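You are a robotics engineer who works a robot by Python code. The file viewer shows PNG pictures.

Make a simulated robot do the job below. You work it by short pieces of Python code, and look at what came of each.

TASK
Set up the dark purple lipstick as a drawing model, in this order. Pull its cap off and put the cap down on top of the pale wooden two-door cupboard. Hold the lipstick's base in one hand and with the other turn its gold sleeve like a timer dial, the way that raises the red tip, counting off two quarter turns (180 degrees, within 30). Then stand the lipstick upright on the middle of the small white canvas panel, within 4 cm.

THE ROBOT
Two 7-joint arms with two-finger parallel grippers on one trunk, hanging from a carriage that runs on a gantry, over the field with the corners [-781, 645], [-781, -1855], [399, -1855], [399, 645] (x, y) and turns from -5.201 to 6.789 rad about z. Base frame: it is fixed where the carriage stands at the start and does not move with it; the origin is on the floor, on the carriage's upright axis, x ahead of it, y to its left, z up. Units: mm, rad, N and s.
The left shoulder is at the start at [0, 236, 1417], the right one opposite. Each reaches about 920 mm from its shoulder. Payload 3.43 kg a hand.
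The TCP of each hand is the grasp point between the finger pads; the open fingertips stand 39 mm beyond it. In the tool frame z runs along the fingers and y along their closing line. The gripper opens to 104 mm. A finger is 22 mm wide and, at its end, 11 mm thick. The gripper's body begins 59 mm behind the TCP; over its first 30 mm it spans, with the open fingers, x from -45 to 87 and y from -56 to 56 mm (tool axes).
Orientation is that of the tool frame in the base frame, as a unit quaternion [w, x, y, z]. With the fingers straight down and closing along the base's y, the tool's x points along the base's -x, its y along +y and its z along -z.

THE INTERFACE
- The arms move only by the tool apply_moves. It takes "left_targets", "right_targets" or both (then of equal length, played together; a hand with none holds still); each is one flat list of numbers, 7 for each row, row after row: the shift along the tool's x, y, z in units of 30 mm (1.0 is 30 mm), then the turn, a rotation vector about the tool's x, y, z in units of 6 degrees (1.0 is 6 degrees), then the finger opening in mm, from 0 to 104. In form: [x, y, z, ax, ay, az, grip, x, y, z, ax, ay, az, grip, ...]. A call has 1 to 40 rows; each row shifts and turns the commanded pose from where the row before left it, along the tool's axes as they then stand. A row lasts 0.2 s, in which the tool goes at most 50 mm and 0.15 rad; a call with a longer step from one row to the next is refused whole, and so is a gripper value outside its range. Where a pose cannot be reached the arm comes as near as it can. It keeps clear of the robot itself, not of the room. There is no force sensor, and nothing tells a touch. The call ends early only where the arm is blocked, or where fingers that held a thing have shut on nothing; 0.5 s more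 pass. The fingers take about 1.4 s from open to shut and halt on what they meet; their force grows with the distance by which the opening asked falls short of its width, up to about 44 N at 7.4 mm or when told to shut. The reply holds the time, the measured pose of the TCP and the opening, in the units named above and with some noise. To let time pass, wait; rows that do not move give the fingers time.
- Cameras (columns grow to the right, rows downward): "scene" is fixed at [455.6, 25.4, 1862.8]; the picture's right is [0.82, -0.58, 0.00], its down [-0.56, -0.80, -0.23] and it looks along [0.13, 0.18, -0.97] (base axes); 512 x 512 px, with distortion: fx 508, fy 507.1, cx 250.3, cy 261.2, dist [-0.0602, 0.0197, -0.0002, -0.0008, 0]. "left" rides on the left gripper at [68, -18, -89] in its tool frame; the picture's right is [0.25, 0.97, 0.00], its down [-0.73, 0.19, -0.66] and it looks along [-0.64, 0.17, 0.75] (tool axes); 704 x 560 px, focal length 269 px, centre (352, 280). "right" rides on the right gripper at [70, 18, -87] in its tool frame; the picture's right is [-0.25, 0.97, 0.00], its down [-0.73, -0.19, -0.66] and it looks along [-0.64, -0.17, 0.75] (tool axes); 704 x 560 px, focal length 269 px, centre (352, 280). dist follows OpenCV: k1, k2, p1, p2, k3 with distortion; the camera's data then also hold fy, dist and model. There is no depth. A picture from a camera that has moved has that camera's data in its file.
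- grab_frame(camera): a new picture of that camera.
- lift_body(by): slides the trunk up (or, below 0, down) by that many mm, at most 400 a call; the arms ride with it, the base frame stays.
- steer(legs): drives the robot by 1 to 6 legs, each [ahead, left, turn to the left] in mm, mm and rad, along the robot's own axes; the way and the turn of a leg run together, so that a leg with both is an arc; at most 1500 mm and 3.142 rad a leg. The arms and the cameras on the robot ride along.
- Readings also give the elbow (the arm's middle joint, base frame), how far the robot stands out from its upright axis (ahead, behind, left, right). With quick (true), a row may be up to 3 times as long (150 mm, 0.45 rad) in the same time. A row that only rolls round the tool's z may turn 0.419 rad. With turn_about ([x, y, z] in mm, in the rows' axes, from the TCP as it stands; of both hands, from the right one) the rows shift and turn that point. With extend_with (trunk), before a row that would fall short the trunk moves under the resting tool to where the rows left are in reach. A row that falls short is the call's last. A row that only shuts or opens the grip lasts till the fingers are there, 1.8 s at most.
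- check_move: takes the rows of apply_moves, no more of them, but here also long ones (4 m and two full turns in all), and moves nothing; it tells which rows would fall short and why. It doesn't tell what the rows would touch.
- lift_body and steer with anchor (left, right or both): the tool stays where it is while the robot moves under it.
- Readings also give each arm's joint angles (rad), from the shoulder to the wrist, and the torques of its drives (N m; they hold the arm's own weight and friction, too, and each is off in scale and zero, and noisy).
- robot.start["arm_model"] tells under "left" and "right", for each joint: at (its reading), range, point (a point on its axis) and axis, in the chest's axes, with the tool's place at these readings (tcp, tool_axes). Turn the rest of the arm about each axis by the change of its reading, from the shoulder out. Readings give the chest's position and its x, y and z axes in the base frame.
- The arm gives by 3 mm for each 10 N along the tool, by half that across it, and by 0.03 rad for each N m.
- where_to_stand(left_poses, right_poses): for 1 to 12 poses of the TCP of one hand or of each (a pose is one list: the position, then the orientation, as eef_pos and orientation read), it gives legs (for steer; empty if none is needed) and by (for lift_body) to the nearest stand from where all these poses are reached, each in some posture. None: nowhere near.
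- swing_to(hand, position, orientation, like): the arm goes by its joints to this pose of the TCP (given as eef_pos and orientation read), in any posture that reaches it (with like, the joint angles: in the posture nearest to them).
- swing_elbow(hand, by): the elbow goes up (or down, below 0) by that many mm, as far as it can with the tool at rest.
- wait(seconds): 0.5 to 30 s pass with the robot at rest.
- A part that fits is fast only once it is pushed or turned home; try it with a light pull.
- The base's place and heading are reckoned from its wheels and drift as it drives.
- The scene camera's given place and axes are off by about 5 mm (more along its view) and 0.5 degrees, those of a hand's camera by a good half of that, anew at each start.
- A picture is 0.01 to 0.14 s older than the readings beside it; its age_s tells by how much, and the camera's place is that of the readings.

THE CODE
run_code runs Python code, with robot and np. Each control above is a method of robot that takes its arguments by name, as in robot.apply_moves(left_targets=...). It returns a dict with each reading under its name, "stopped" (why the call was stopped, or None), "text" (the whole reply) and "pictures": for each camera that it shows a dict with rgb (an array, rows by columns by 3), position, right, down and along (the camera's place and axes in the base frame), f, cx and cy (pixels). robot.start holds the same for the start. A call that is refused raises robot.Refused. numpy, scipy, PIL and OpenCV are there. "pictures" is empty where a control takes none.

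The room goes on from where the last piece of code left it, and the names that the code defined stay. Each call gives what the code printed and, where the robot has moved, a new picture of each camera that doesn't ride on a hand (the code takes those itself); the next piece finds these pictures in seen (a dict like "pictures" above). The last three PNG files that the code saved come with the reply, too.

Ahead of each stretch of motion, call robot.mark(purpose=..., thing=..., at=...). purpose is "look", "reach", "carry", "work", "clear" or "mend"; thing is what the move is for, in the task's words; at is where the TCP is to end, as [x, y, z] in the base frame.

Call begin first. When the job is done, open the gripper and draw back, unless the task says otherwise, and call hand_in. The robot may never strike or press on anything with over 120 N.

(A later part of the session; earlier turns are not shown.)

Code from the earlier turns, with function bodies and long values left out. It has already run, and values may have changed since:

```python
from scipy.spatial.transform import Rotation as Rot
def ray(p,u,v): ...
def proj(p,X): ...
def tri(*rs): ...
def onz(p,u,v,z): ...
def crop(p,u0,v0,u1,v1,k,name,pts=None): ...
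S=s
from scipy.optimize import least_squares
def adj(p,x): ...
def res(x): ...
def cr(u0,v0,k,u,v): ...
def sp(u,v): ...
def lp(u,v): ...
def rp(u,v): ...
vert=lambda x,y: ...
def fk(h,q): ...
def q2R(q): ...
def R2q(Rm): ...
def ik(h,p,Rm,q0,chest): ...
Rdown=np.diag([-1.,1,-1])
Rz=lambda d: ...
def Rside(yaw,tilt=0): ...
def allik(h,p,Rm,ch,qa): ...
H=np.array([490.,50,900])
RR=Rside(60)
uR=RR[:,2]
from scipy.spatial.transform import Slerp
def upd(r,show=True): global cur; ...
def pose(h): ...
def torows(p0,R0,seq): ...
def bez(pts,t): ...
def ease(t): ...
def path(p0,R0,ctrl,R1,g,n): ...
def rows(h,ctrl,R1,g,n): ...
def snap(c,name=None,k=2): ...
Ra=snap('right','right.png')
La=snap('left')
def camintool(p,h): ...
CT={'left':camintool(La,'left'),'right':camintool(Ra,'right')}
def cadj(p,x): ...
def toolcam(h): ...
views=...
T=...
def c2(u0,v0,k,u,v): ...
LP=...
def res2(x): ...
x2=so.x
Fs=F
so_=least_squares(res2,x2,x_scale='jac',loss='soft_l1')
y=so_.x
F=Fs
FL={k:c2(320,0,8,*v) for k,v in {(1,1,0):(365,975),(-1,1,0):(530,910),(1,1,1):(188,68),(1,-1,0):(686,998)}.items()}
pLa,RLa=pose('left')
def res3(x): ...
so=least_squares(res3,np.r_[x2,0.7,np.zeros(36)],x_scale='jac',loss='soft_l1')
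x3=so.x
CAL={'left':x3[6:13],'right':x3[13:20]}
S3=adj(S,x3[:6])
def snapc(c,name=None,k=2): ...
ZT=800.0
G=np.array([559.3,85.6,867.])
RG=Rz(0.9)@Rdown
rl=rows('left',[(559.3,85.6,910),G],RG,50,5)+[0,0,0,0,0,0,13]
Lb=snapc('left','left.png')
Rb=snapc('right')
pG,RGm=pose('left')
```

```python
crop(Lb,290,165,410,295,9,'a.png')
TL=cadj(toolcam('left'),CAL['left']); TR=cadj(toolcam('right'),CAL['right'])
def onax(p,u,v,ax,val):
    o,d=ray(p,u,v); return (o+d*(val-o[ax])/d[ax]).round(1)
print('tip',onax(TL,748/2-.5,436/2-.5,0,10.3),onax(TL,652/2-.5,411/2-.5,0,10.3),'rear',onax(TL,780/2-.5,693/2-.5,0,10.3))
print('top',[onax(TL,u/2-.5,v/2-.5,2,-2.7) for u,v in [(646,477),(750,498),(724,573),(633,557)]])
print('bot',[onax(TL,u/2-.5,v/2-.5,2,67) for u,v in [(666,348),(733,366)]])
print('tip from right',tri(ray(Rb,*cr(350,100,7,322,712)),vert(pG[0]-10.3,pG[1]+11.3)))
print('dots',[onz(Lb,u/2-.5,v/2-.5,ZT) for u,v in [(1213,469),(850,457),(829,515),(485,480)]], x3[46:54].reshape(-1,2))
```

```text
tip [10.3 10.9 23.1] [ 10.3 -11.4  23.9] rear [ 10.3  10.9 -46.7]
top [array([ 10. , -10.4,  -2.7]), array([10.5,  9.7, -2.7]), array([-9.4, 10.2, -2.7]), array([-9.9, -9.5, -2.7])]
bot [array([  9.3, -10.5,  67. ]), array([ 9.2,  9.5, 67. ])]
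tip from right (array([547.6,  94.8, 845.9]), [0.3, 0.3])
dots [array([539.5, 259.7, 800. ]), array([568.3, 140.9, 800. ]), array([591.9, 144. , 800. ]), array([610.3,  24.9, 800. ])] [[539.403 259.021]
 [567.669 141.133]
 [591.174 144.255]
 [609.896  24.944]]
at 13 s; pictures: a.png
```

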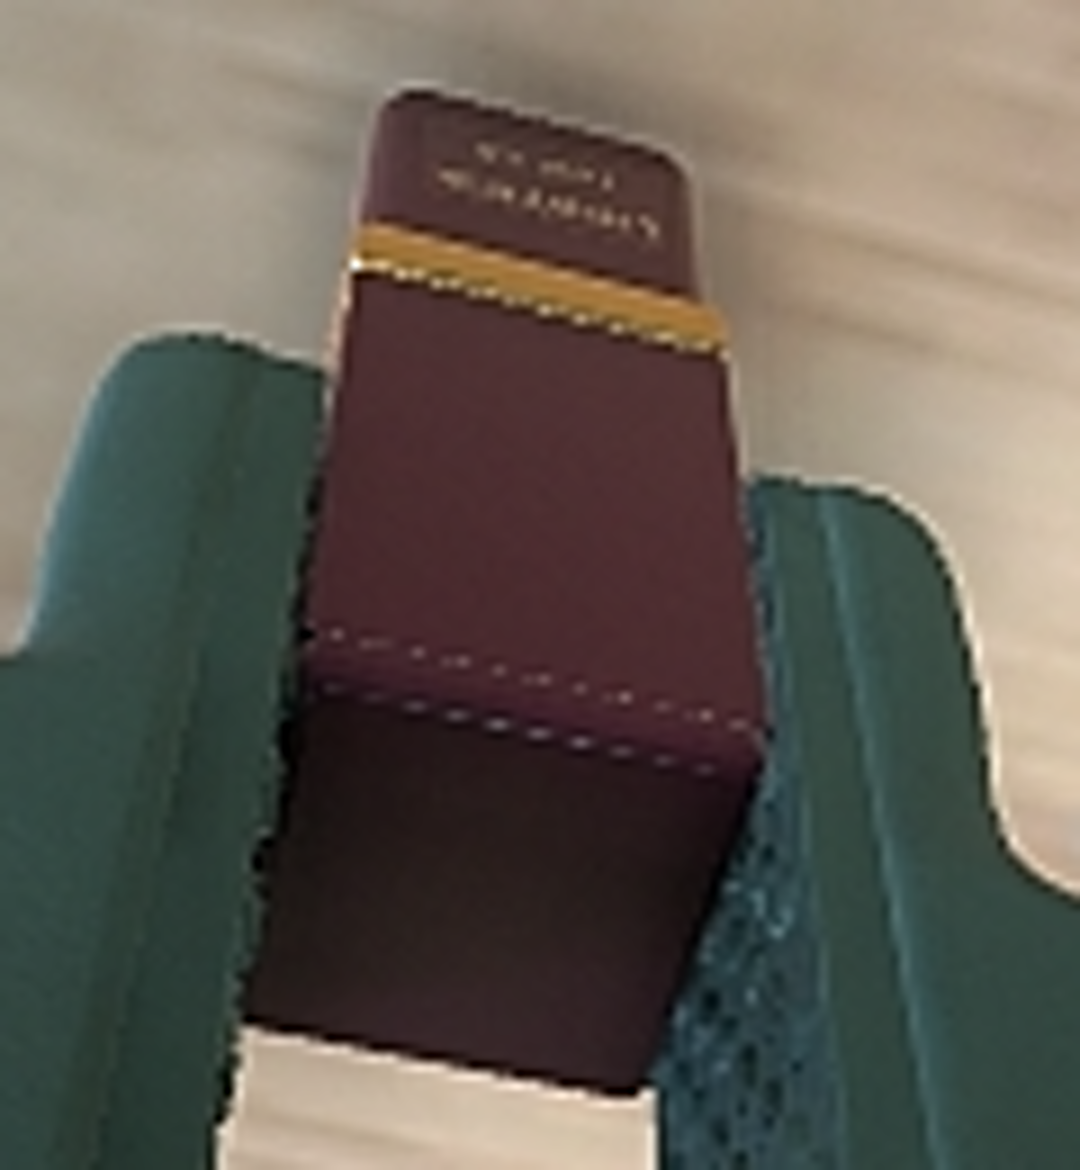

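```python
AX=H+10*uR; AX[2]=955
robot.mark(purpose='carry',thing='dark purple lipstick',at=[float(v) for v in AX])
p0,R0_=pose('left')
r=upd(robot.apply_moves(left_targets=rows('left',[p0+[0,0,22]],R0_,13,2)))
Lc=snapc('left'); crop(Lc,290,165,410,295,7,'a.png')
def bandpos(p):
    a=p['rgb'][175:225,330:370].astype(int); m=(a[...,0]-a[...,2]>85)&(a[...,0]>130); v,u=np.nonzero(m); return (len(v),v.mean() if len(v) else 0)
print(bandpos(Lb),bandpos(Lc))
if abs(bandpos(Lb)[1]-bandpos(Lc)[1])<1.5:
    r=upd(robot.apply_moves(left_targets=rows('left',[(p0[0]-8,p0[1]-3,945),AX],Rz(-30)@Rdown,13,6)))
    Lc=snapc('left','left.png'); Rc=snapc('right','right.png')
```

```text
t 14.2 stopped None chest [-1.2, 0.3, 1301.5]
  left [558.1, 85.9, 889.9] x [-1.    -0.018  0.002] z [-0.002 -0.004 -1.   ] g 21.0 
     q [-0.262, 0.386, 0.407, 0.984, 2.354, 2.22, 2.634] tq [0.68, 24.28, 12.61, 12.95, 0.13, -0.09, -0.01]
  right [447.4, -24.7, 900.5] x [0.003 0.    1.   ] z [ 0.503  0.864 -0.002] g 50.1 
     q [-0.079, -0.469, 0.534, 1.344, 1.991, -1.14, 1.686] tq [-0.41, 5.57, 11.75, 11.29, 0.96, 0.14, 0.16]
(111, np.float64(21.08108108108108)) (103, np.float64(21.009708737864077))
t 15.9 stopped None chest [-1.0, 0.2, 1301.5]
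  left [494.8, 57.1, 954.2] x [-0.865  0.502  0.001] z [ 0.001  0.002 -1.   ] g 21.0 
     q [-0.347, 0.108, 0.737, 1.114, 2.1, 2.566, 1.923] tq [0.6, 21.19, 13.1, 12.31, -0.02, 0.04, -0.08]
  right [447.6, -24.8, 900.6] x [ 0.002 -0.001  1.   ] z [ 0.506  0.863 -0.001] g 50.1 
     q [-0.079, -0.468, 0.534, 1.344, 1.991, -1.14, 1.686] tq [-0.75, 5.34, 12.29, 11.31, 0.91, 0.17, 0.18]
at 16 s; pictures: scene, a.png, left.png, right.png
```

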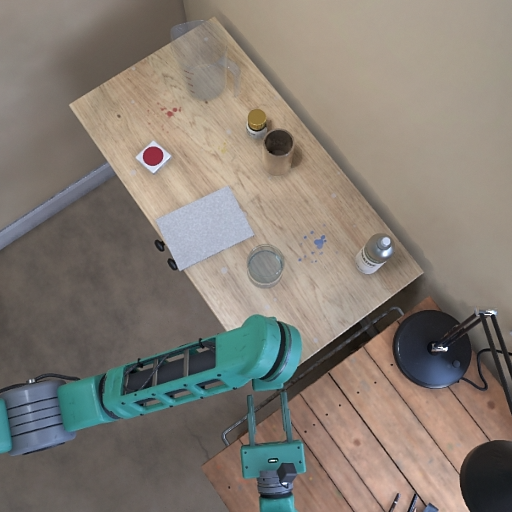

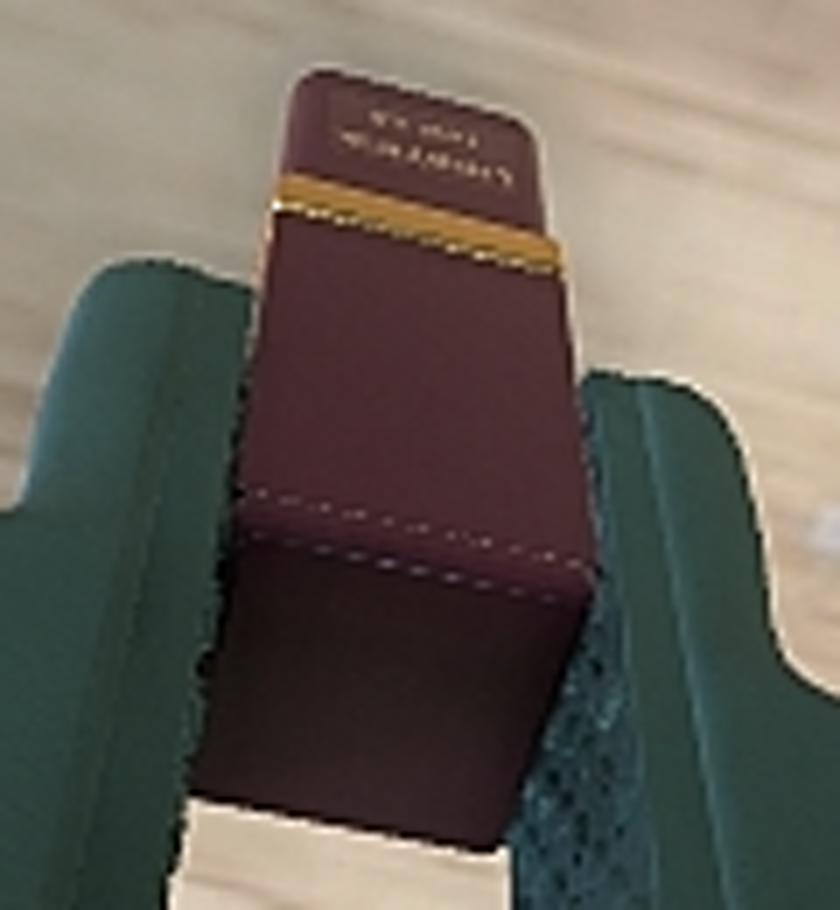

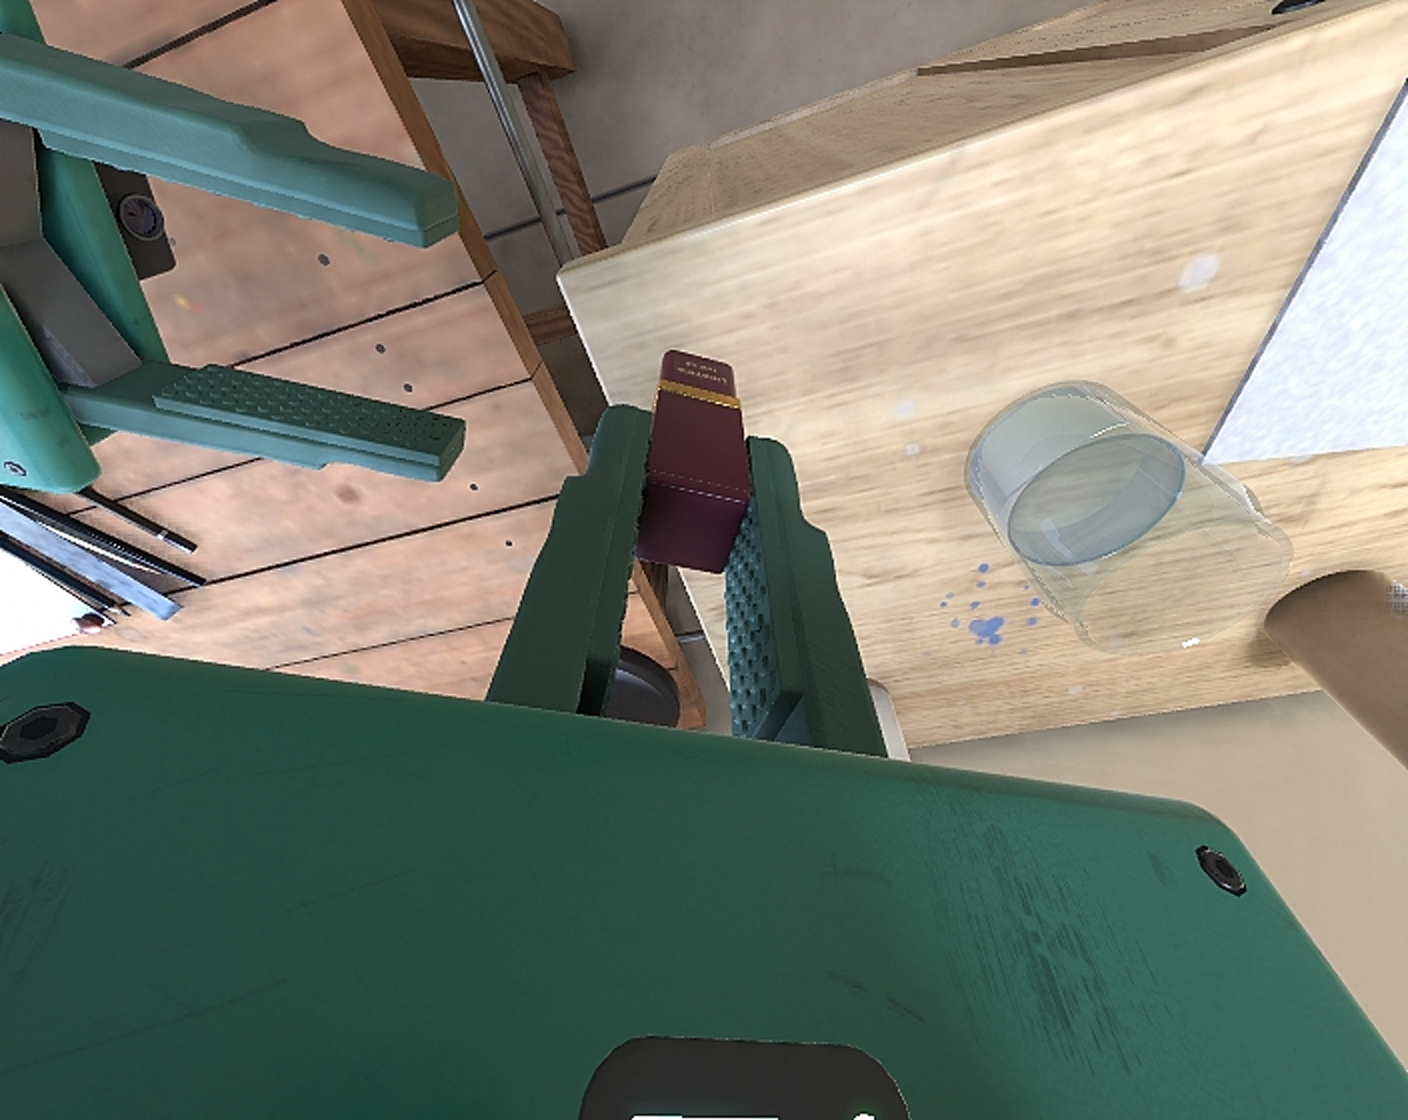

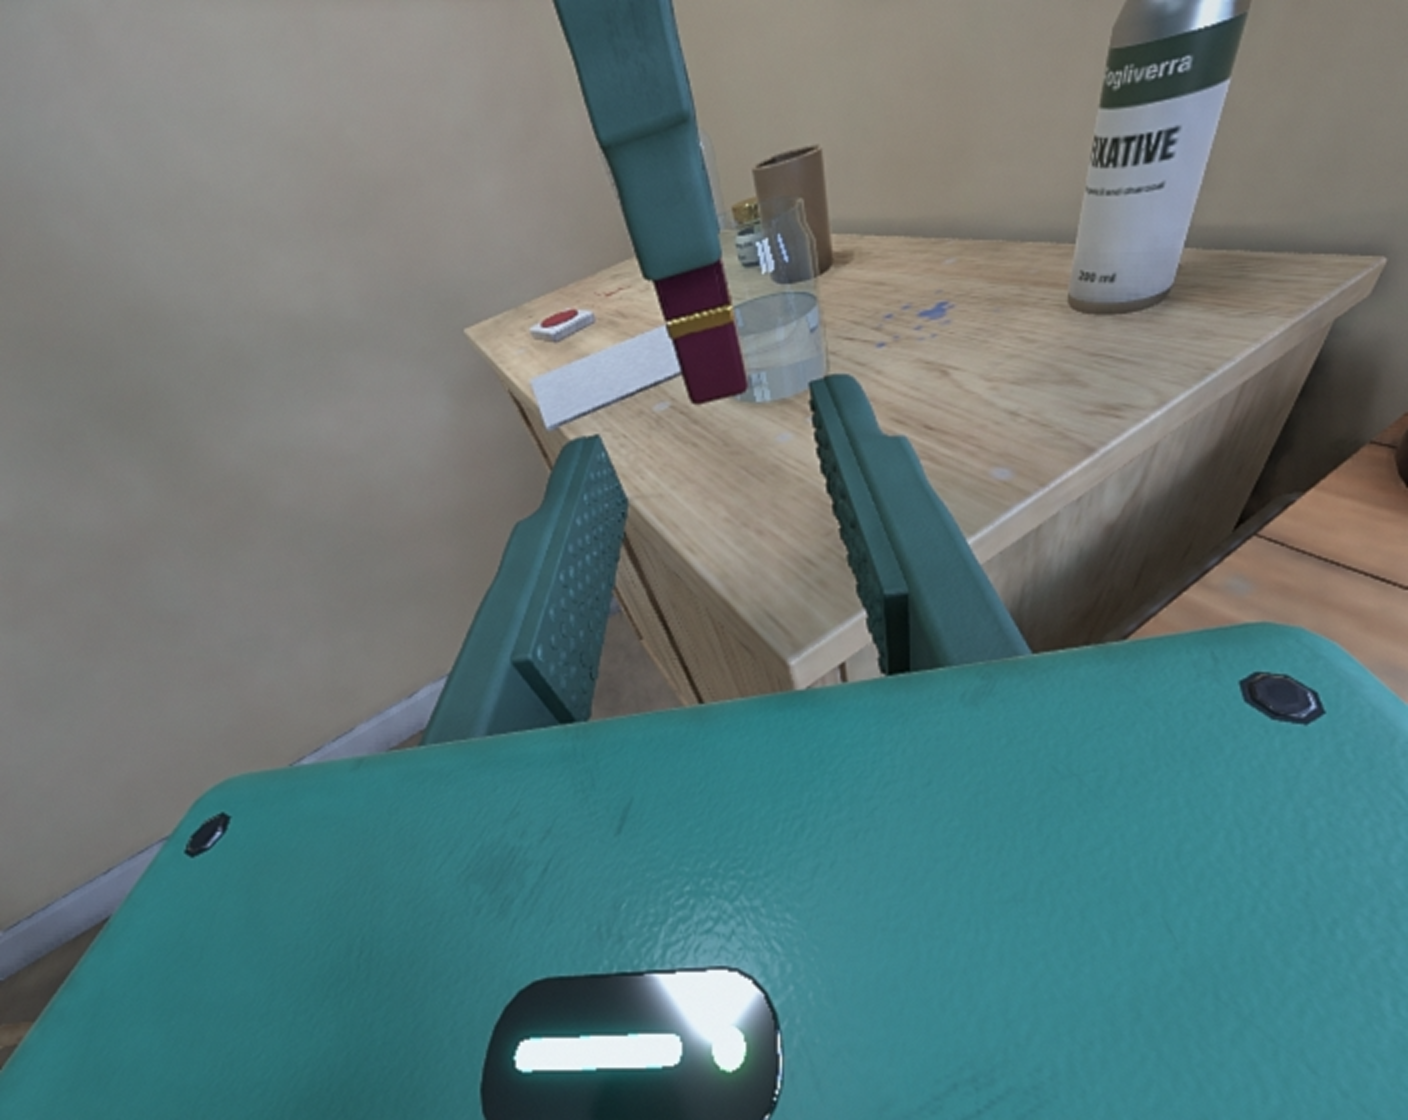

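```python
pl,Rl=pose('left'); pr,Rr=pose('right')
b=Rr.T@(pl+Rl@[0,0,67]-pr); print('bottom by readings',b)
print('seen',[onax(TR,u/2-.5,v/2-.5,2,b[2]-10) for u,v in [(693,405),(748,393),(670,339),(734,320),(667,326),(732,307)]])
print('right pad tips seen from left',[Rr.T@(onz(Lc,u/2-.5,v/2-.5,910.8)-pr) for u,v in [(424,248),(441,456)]])
tgt=pl+Rl@[0,0,55]-10*uR; print(tgt)
rr=rows('right',[tgt],RR,50,5)
print(robot.check_move(right_targets=rr)['text'])
```

```text
bottom by readings [-13.352  -0.709  94.661]
seen [array([-13.1,  -9.7,  84.7]), array([-13.7,   9.7,  84.7]), array([ 10.4, -10.8,  84.7]), array([10.8, 10.3, 84.7]), array([ 14.5, -10.5,  84.7]), array([14.7, 10.6, 84.7])]
right pad tips seen from left [array([ 10.166, -25.297,  28.877]), array([10.268, 27.039, 29.767])]
[489.829  48.546 899.2  ]
every row is in reach
at 16 s; pictures: scene
```

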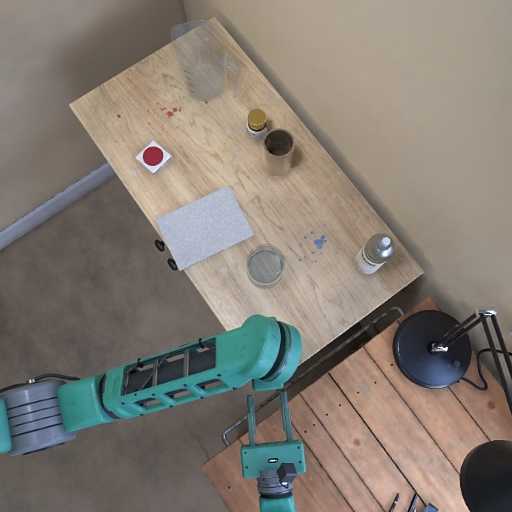

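```python
tgt=pr+Rr@[-1.9,-0.4,84.7]
robot.mark(purpose='reach',thing="lipstick's base",at=[float(v) for v in tgt])
rr=rows('right',[tgt],Rr,50,4)+[0,0,0,0,0,0,12]
r=upd(robot.apply_moves(right_targets=rr))
Ld=snapc('left'); Rd=snapc('right'); crop(Ld,260,140,440,300,6,'a.png'); crop(Rd,260,60,440,290,5,'b.png')
```

```text
t 18.9 stopped None chest [-1.2, 0.3, 1301.5]
  left [494.6, 57.3, 953.9] x [-0.866  0.5    0.001] z [ 0.001  0.002 -1.   ] g 21.0 
     q [-0.346, 0.11, 0.735, 1.114, 2.103, 2.566, 1.929] tq [-0.29, 21.09, 13.69, 12.94, 0.17, -0.19, -0.09]
  right [489.5, 48.4, 898.4] x [ 0.001 -0.001  1.   ] z [0.501 0.866 0.001] g 21.3 
     q [-0.253, -0.271, 0.496, 1.183, 1.977, -0.939, 1.593] tq [-2.04, 8.96, 13.45, 11.27, 0.92, -0.56, 0.19]
at 19 s; pictures: scene, a.png, b.png
```

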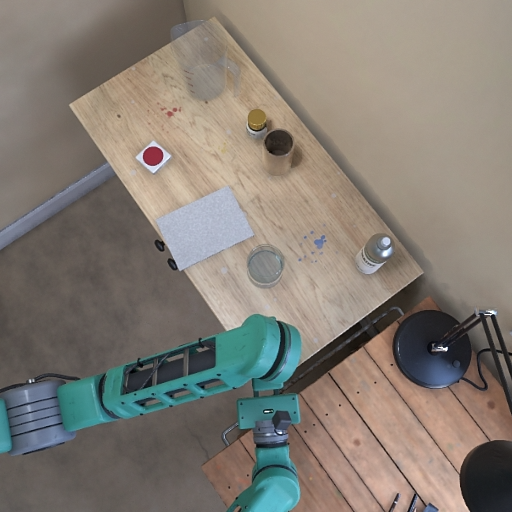

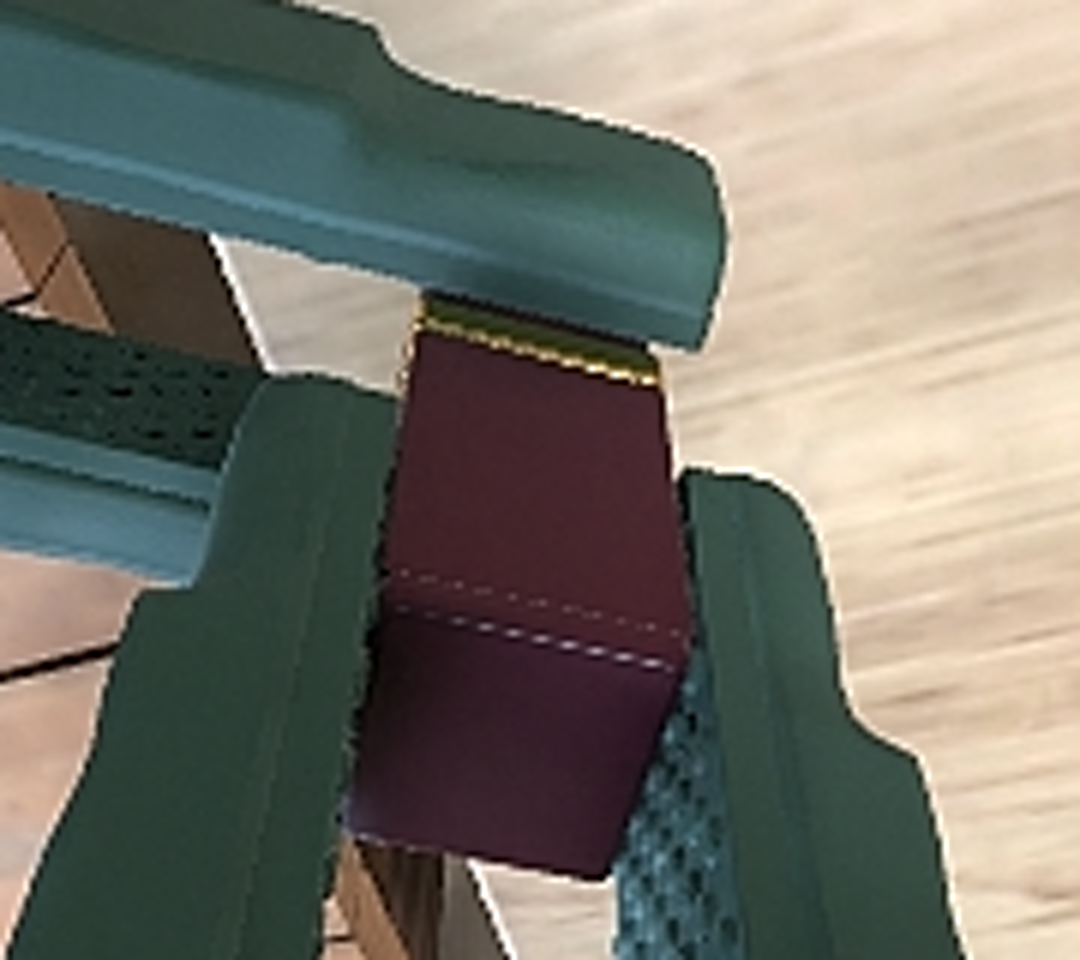

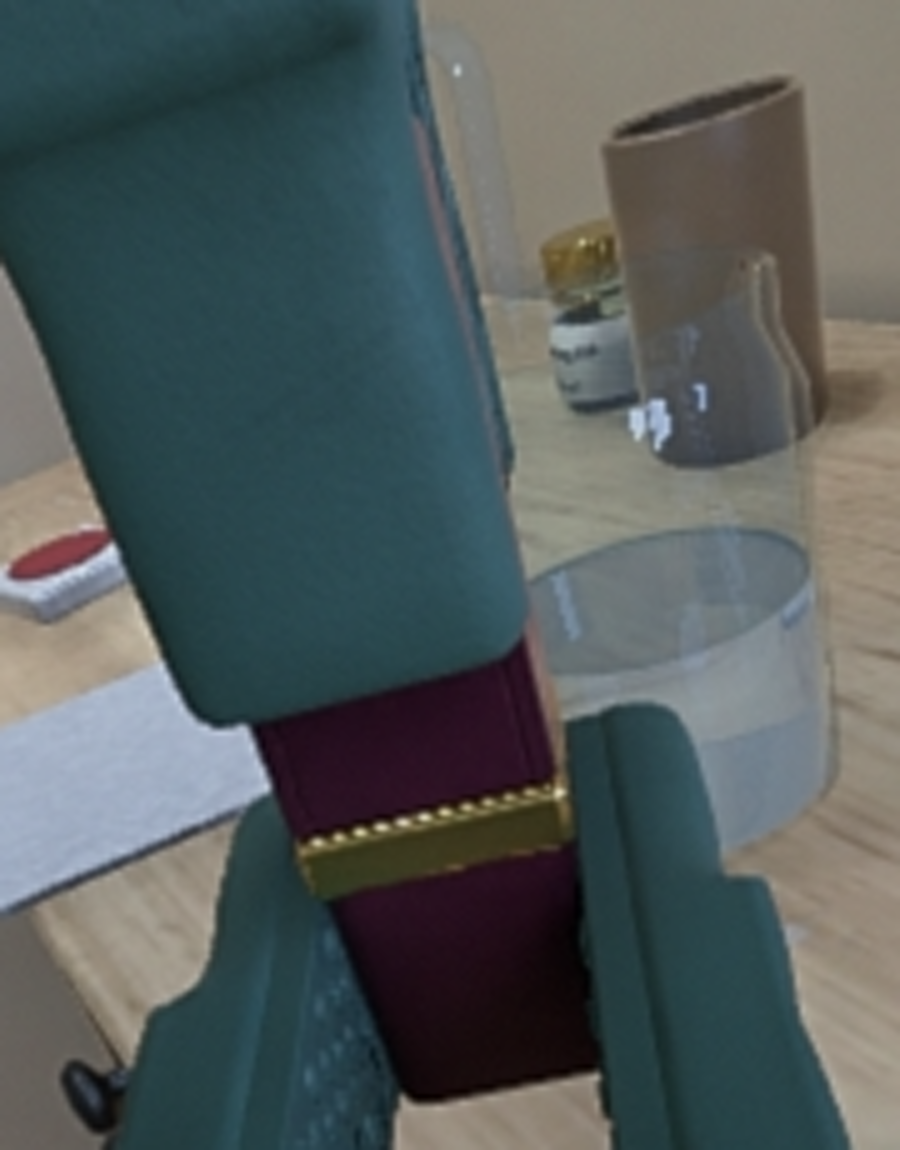

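```python
plH,RlH=pose('left'); prH,RrH=pose('right')
robot.mark(purpose='work',thing="lipstick's cap",at=[float(v) for v in plH+[0,0,58]])
rl=sum([[0,0,-d/30,0,0,0,13] for d in [2,3,4,5,7,10,13,14]],[])
print(robot.check_move(left_targets=rl)['text'])
r=upd(robot.apply_moves(left_targets=rl))
Le=snapc('left'); Re=snapc('right','right.png'); crop(Le,280,120,430,300,6,'a.png'); crop(Re,260,60,440,290,5,'b.png')
```

```text
every row is in reach
t 21.2 stopped None chest [0.4, -0.4, 1302.8]
  left [494.9, 58.0, 1013.4] x [-0.865  0.502 -0.004] z [ 0.004 -0.001 -1.   ] g 21.0 
     q [-0.346, 0.056, 1.025, 0.937, 1.991, 2.7, 1.812] tq [0.23, 19.94, 13.39, 12.57, 0.09, 0.02, 0.05]
  right [489.1, 48.7, 898.4] x [0. 0. 1.] z [0.493 0.87  0.   ] g 21.3 
     q [-0.253, -0.234, 0.421, 1.229, 1.97, -0.944, 1.607] tq [-0.71, 8.73, 13.38, 11.65, 0.74, 0.09, 0.16]
at 21 s; pictures: scene, right.png, a.png, b.png
```

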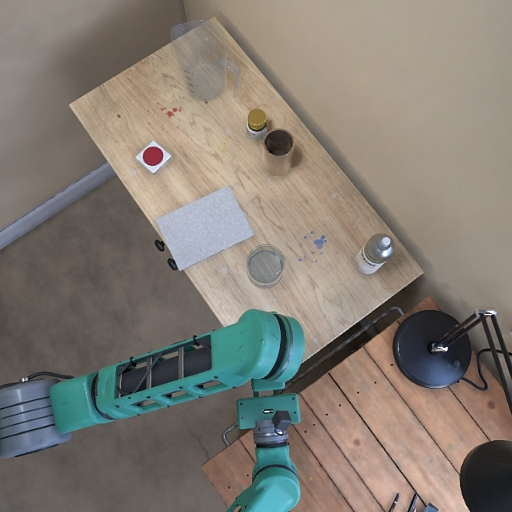

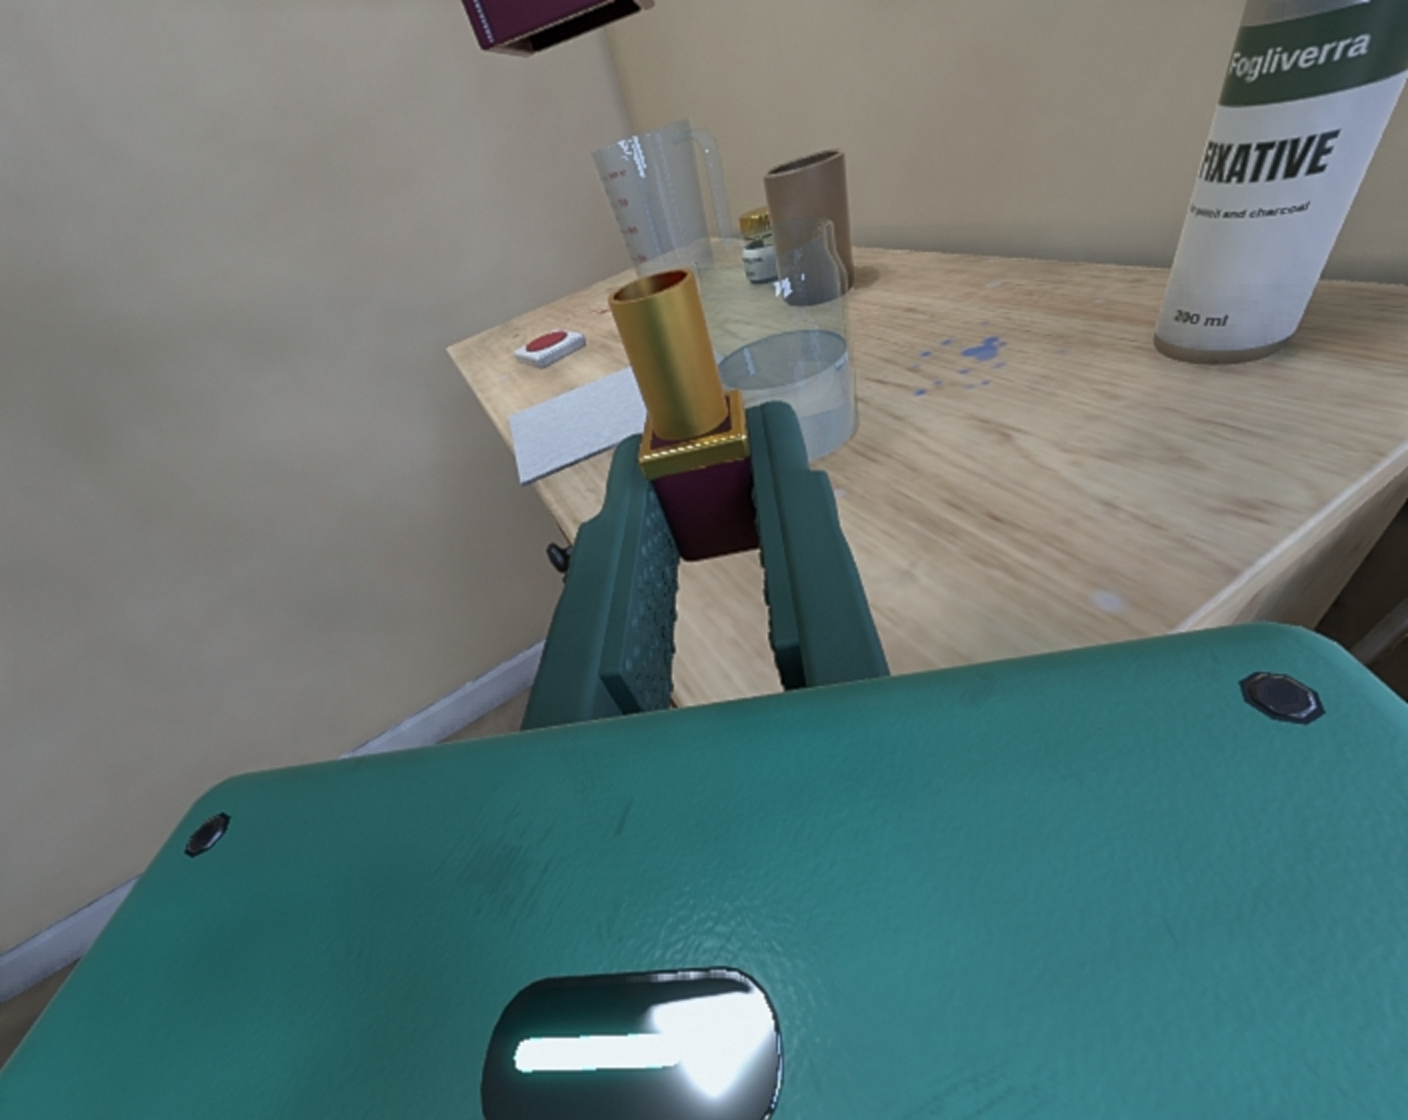

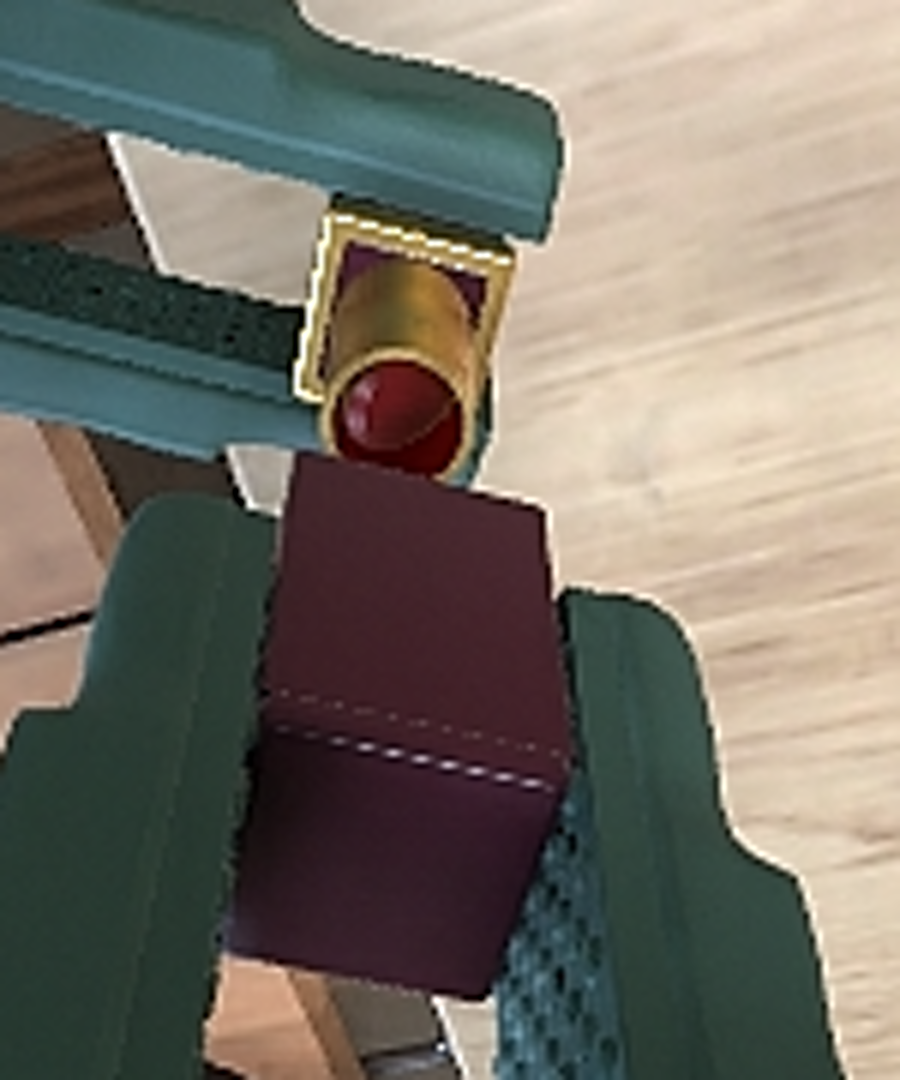

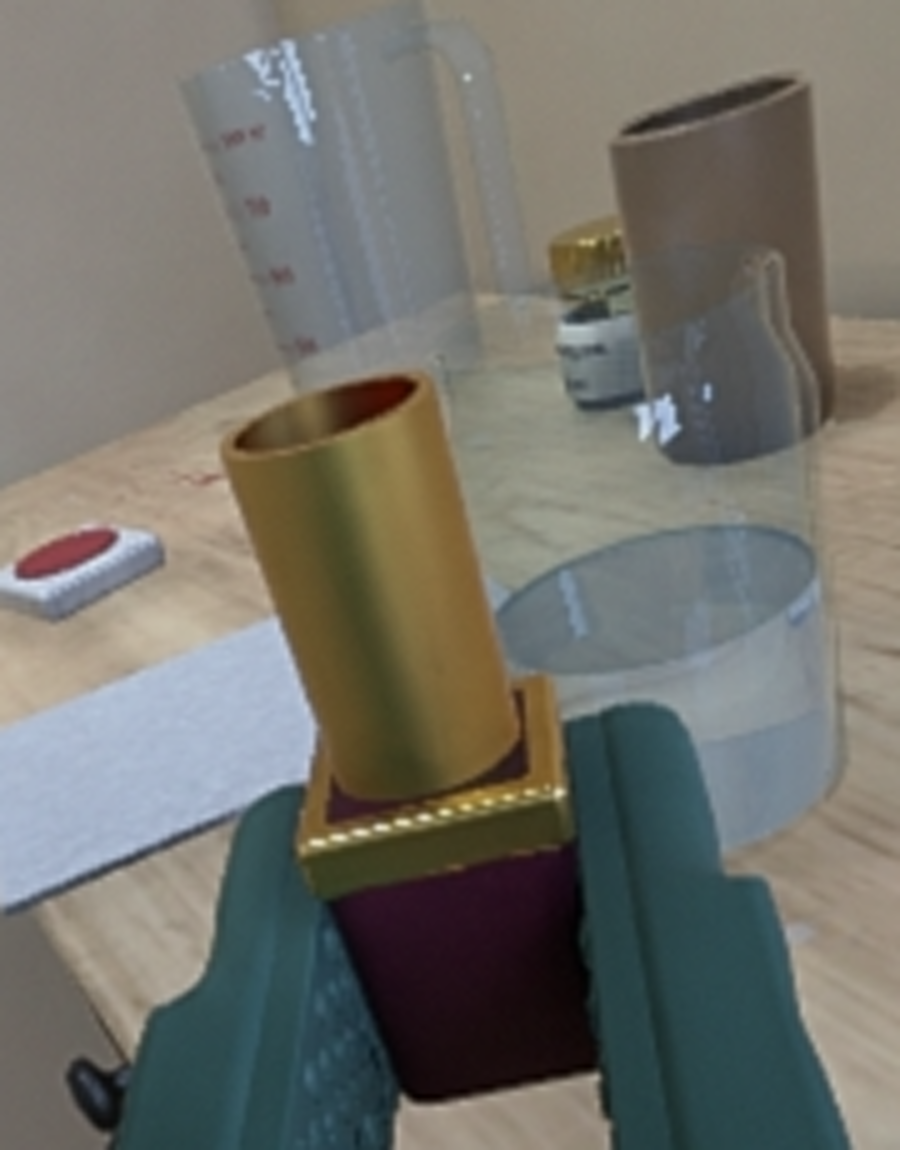

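```python
pr,Rr=pose('right'); pl,Rl=pose('left')
print('sleeve top (right tool)',[onax(TR,*cr(260,60,5,*q),2,10) for q in [(220,450),(432,378),(327,414)]])
print('band top near',[onax(TR,*cr(260,60,5,*q),2,-0.6) for q in [(298,848),(568,792)]],'far',onax(TR,*cr(260,60,5,553,674),2,20.6),'bottom',[onax(TR,*cr(260,60,5,*q),2,0) for q in [(410,1105),(597,1068)]])
X=tri(ray(Le,*cr(280,120,6,399,417)),ray(Re,*cr(260,60,5,327,414))); print('sleeve top',X,Rr.T@(X[0]-pr))
print('cap bottom',[onax(TL,*cr(280,120,6,*q),0,10.0) for q in [(295,453),(546,510)]], [tri(ray(Re,u/2-.5,v/2-.5),ray(Le,*cr(280,120,6,*q))) for (u,v),q in [((482,50),(295,453)),((527,56),(546,510))]],pl)
print('glass rim',tri(ray(S3,798/3-.5,787/3-.5),ray(Lc,1186/2-.5,580/2-.5),ray(Rc,748/2-.5,216/2-.5)))
CP=np.array([610,60,ZT+39.]); RC=Rz(-132)@Rdown
def cappath(zend):
    p0,R0=pose('left'); n=15
    A=path(p0,R0,[(600,60,1020),(610,60,1020),(610,60,960),(610,60,zend)],RC,13,n); B=path(p0,R0,[p0],RC,13,n)
    sl=Slerp([0,1],Rot.from_matrix(np.stack([R0,RC])))
    return torows(p0,R0,[(a[0],sl(min(1,(i+1)/13)).as_matrix(),13) for i,a in enumerate(A)]),A
rl,A=cappath(852); print([a[0].round() for a in A])
print(robot.check_move(left_targets=cappath(838)[0])['text'])
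```

```text
sleeve top (right tool) [array([43. , -8.1, 10. ]), array([43.6,  7.6, 10. ]), array([43.3, -0. , 10. ])]
band top near [array([ 16.9, -10.4,  -0.6]), array([16.3, 10.8, -0.6])] far [16.3 10.7 20.6] bottom [array([-11.3,  -9.6,   0. ]), array([-11.3,   7.7,   0. ])]
sleeve top (array([494.6,  58.6, 942.4]), [0.6, 0.6]) [44.    -0.097 11.325]
cap bottom [array([ 10. , -10.7,  35.7]), array([10. , 10.3, 36.8])] [(array([481.4,  54.4, 976.2]), [0.1, 0.1]), (array([492. ,  72.7, 976.1]), [0.2, 0.2])] [ 494.9   58.  1013.4]
glass rim (array([605.8, 204. , 905.5]), [2.0, 5.2, 3.8])
[array([ 503.,   58., 1014.]), array([ 514.,   58., 1015.]), array([ 529.,   59., 1015.]), array([ 546.,   59., 1016.]), array([ 566.,   59., 1015.]), array([ 587.,   60., 1009.]), array([602.,  60., 991.]), array([607.,  60., 968.]), array([609.,  60., 946.]), array([610.,  60., 924.]), array([610.,  60., 904.]), array([610.,  60., 886.]), array([610.,  60., 871.]), array([610.,  60., 860.]), array([610.,  60., 852.])]
every row is in reach
at 21 s; pictures: scene
```

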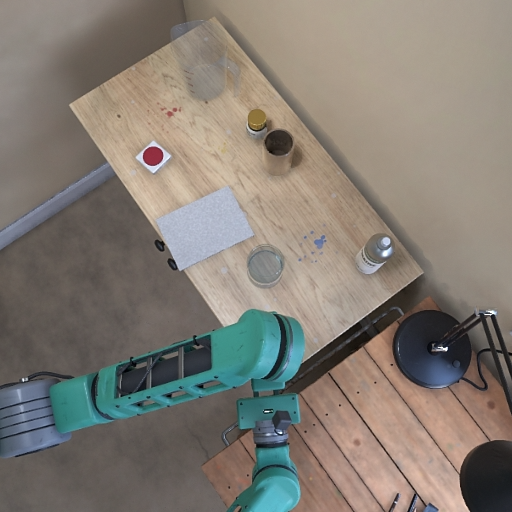

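```python
robot.mark(purpose='carry',thing="lipstick's cap",at=[610,60,837.5])
rl=cappath(845)[0]+[0,0,4.5/30,0,0,0,13, 0,0,3/30,0,0,0,13]
r=upd(robot.apply_moves(left_targets=rl))
Lf=snapc('left','left.png'); Rf=snapc('right','right.png')
u,v=proj(Rf,[610,60,810])[0].astype(int); crop(Rf,u-50,v-70,u+50,v+40,9,'b.png')
```

```text
t 24.9 stopped None chest [0.1, 0.1, 1299.8]
  left [610.7, 59.9, 837.9] x [0.668 0.744 0.002] z [ 0.005 -0.002 -1.   ] g 21.0 
     q [-0.281, 0.695, 0.384, 0.382, 2.601, 1.752, 0.578] tq [0.83, 26.62, 13.18, 12.35, 0.03, -0.01, -0.02]
  right [489.1, 48.7, 898.5] x [ 0.003 -0.002  1.   ] z [0.496 0.868 0.   ] g 20.7 
     q [-0.253, -0.22, 0.379, 1.272, 1.953, -0.941, 1.63] tq [-0.69, 9.8, 12.97, 11.06, 0.87, -0.01, 0.12]
at 25 s; pictures: scene, left.png, right.png, b.png
```

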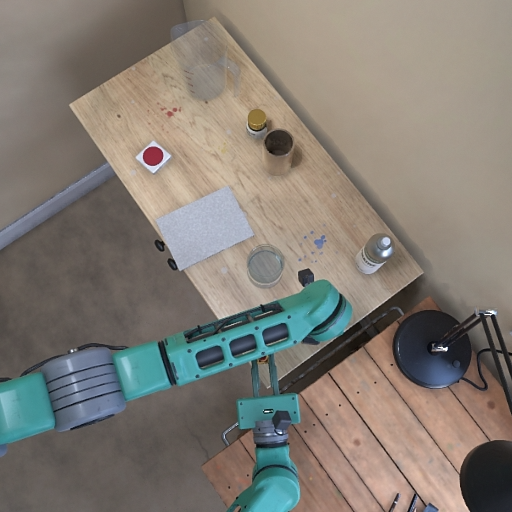

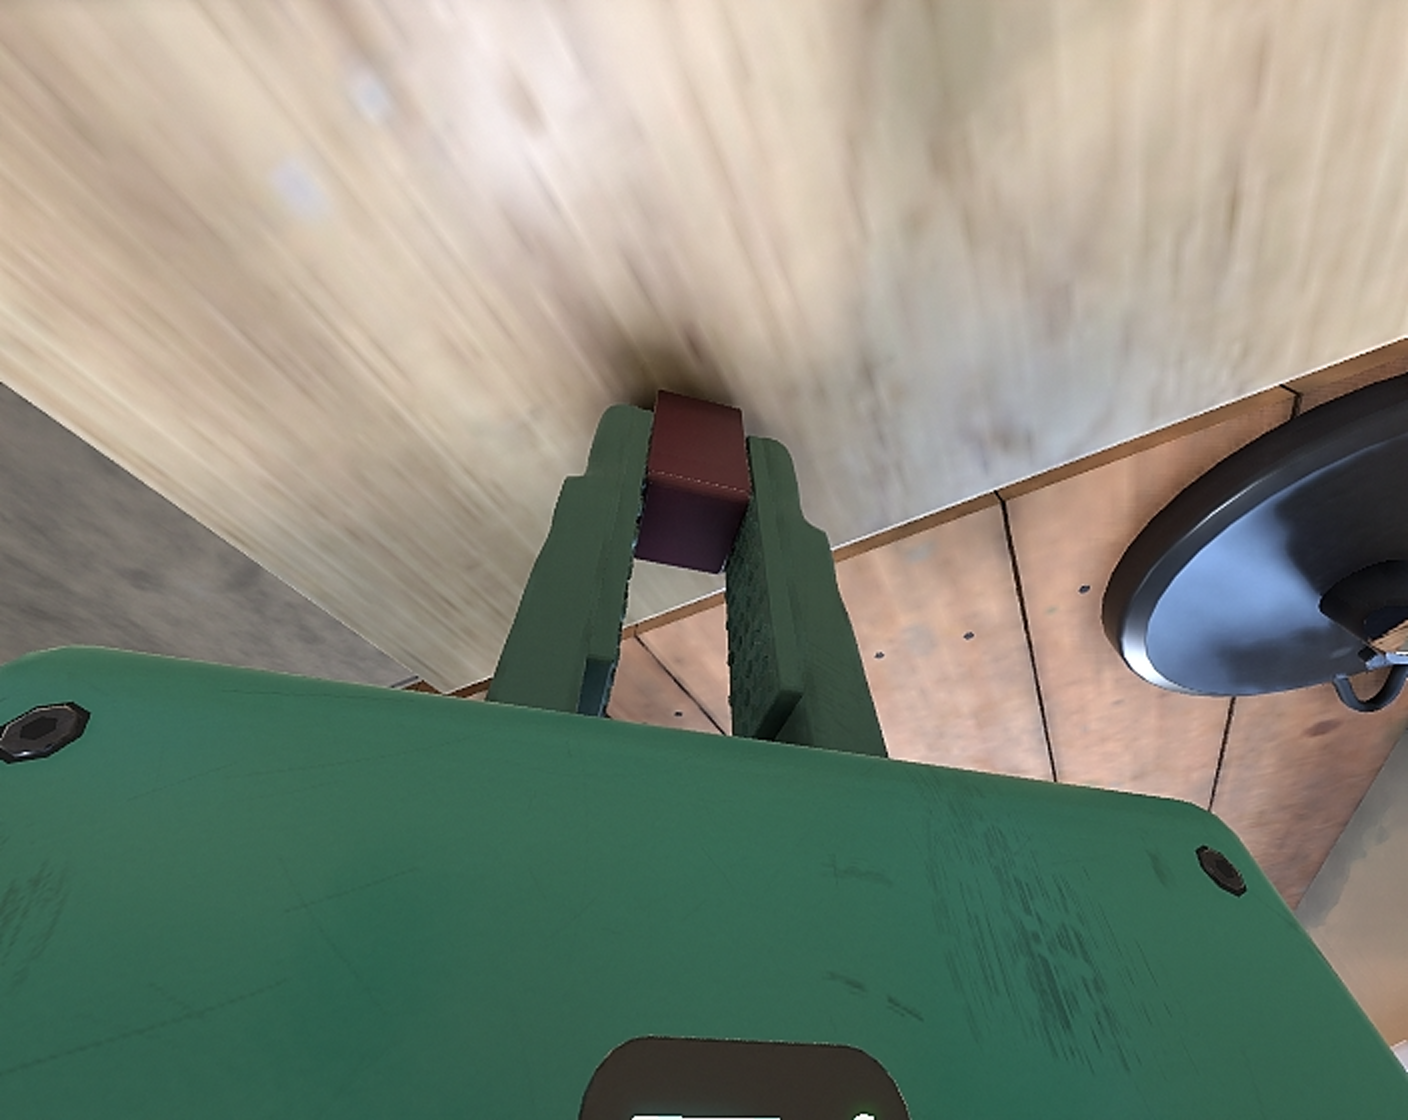

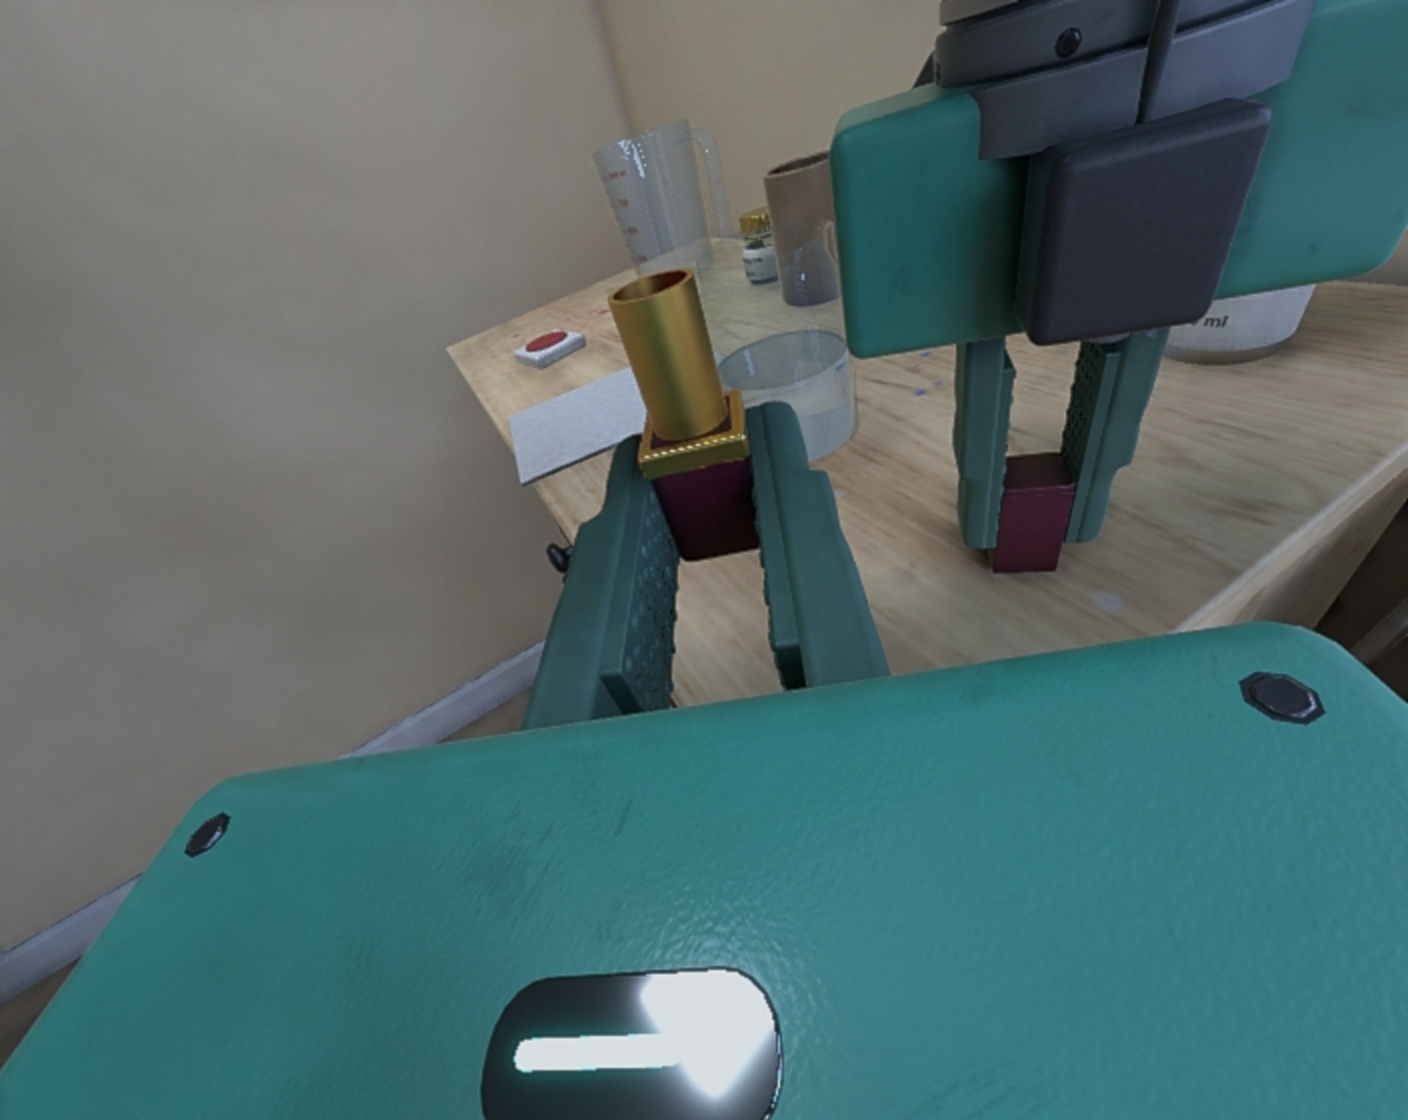

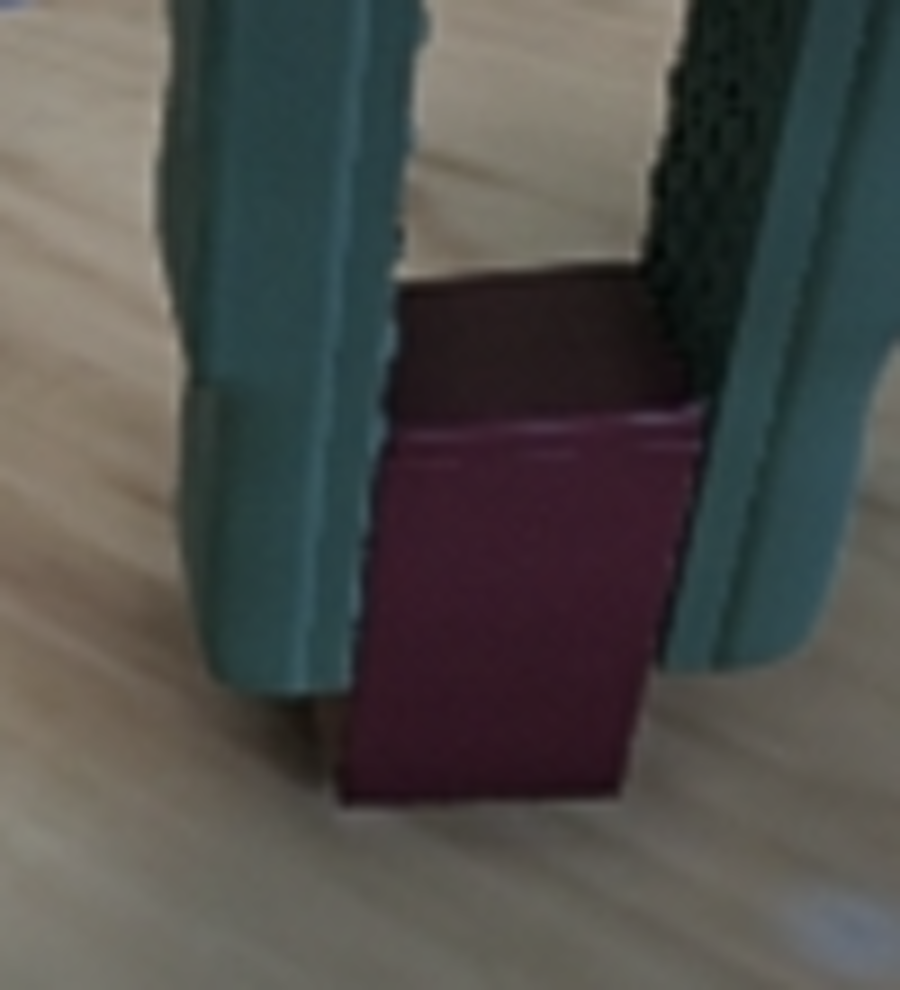

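```python
pl,Rl=pose('left')
print(tri(ray(Lf,299/2-.5,187/2-.5),ray(Lb,850/2-.5,457/2-.5)),tri(ray(Lf,372/2-.5,96/2-.5),ray(Lb,829/2-.5,515/2-.5)))
print('dot',tri(ray(Rf,1107/2-.5,602/2-.5),vert(610,24.9)))
for q,sy in [((337,808),-1),((622,799),1)]:
    c=pl+Rl@[-10.3,sy*10.3,38]; print(tri(ray(Rf,*cr(u-50,v-70,9,*q)),vert(c[0],c[1])))
```

```text
(array([568.4, 140.7, 799.9]), [0.2, 0.2]) (array([591.8, 143.6, 800.2]), [0.3, 0.3])
dot (array([610. ,  25. , 799.9]), [0.1, 0.1])
(array([596.3,  59.1, 799.7]), [0.1, 0.1])
(array([611.8,  45.1, 799.7]), [0.2, 0.2])
at 25 s; pictures: none, as the robot has not moved
```

```python
pr,Rr=pose('right'); SL=pr+Rr@[46,0,10.6]; print(SL)
p0,R0=pose('left')
A=path(p0,R0,[(610.7,60,960),(612,60,1030),(540,59,1030),(SL[0]-3,SL[1],1030),(SL[0],SL[1],1000),SL],RC,38,14)
print([a[0].round() for a in A])
rl=torows(p0,R0,A)
c=robot.check_move(left_targets=[0,0,0,0,0,0,38]+rl+[0,0,0,0,0,0,13]+[0,0,0,0,0,15,13]*2)['text']; print(c)
print(robot.check_move(left_targets=[0,0,0,0,0,0,38]+rl+[0,0,0,0,0,0,13]+[0,0,0,0,0,-13,13]*2)['text'])
```

```text
[494.478  57.825 944.502]
[array([611.,  60., 848.]), array([611.,  60., 864.]), array([610.,  60., 884.]), array([609.,  60., 908.]), array([607.,  60., 935.]), array([600.,  60., 963.]), array([587.,  60., 990.]), array([ 564.,   59., 1010.]), array([ 536.,   59., 1018.]), array([ 510.,   58., 1010.]), array([498.,  58., 990.]), array([495.,  58., 970.]), array([494.,  58., 955.]), array([494.,  58., 945.])]
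every row is in reach
every row is in reach
at 25 s; pictures: scene
```

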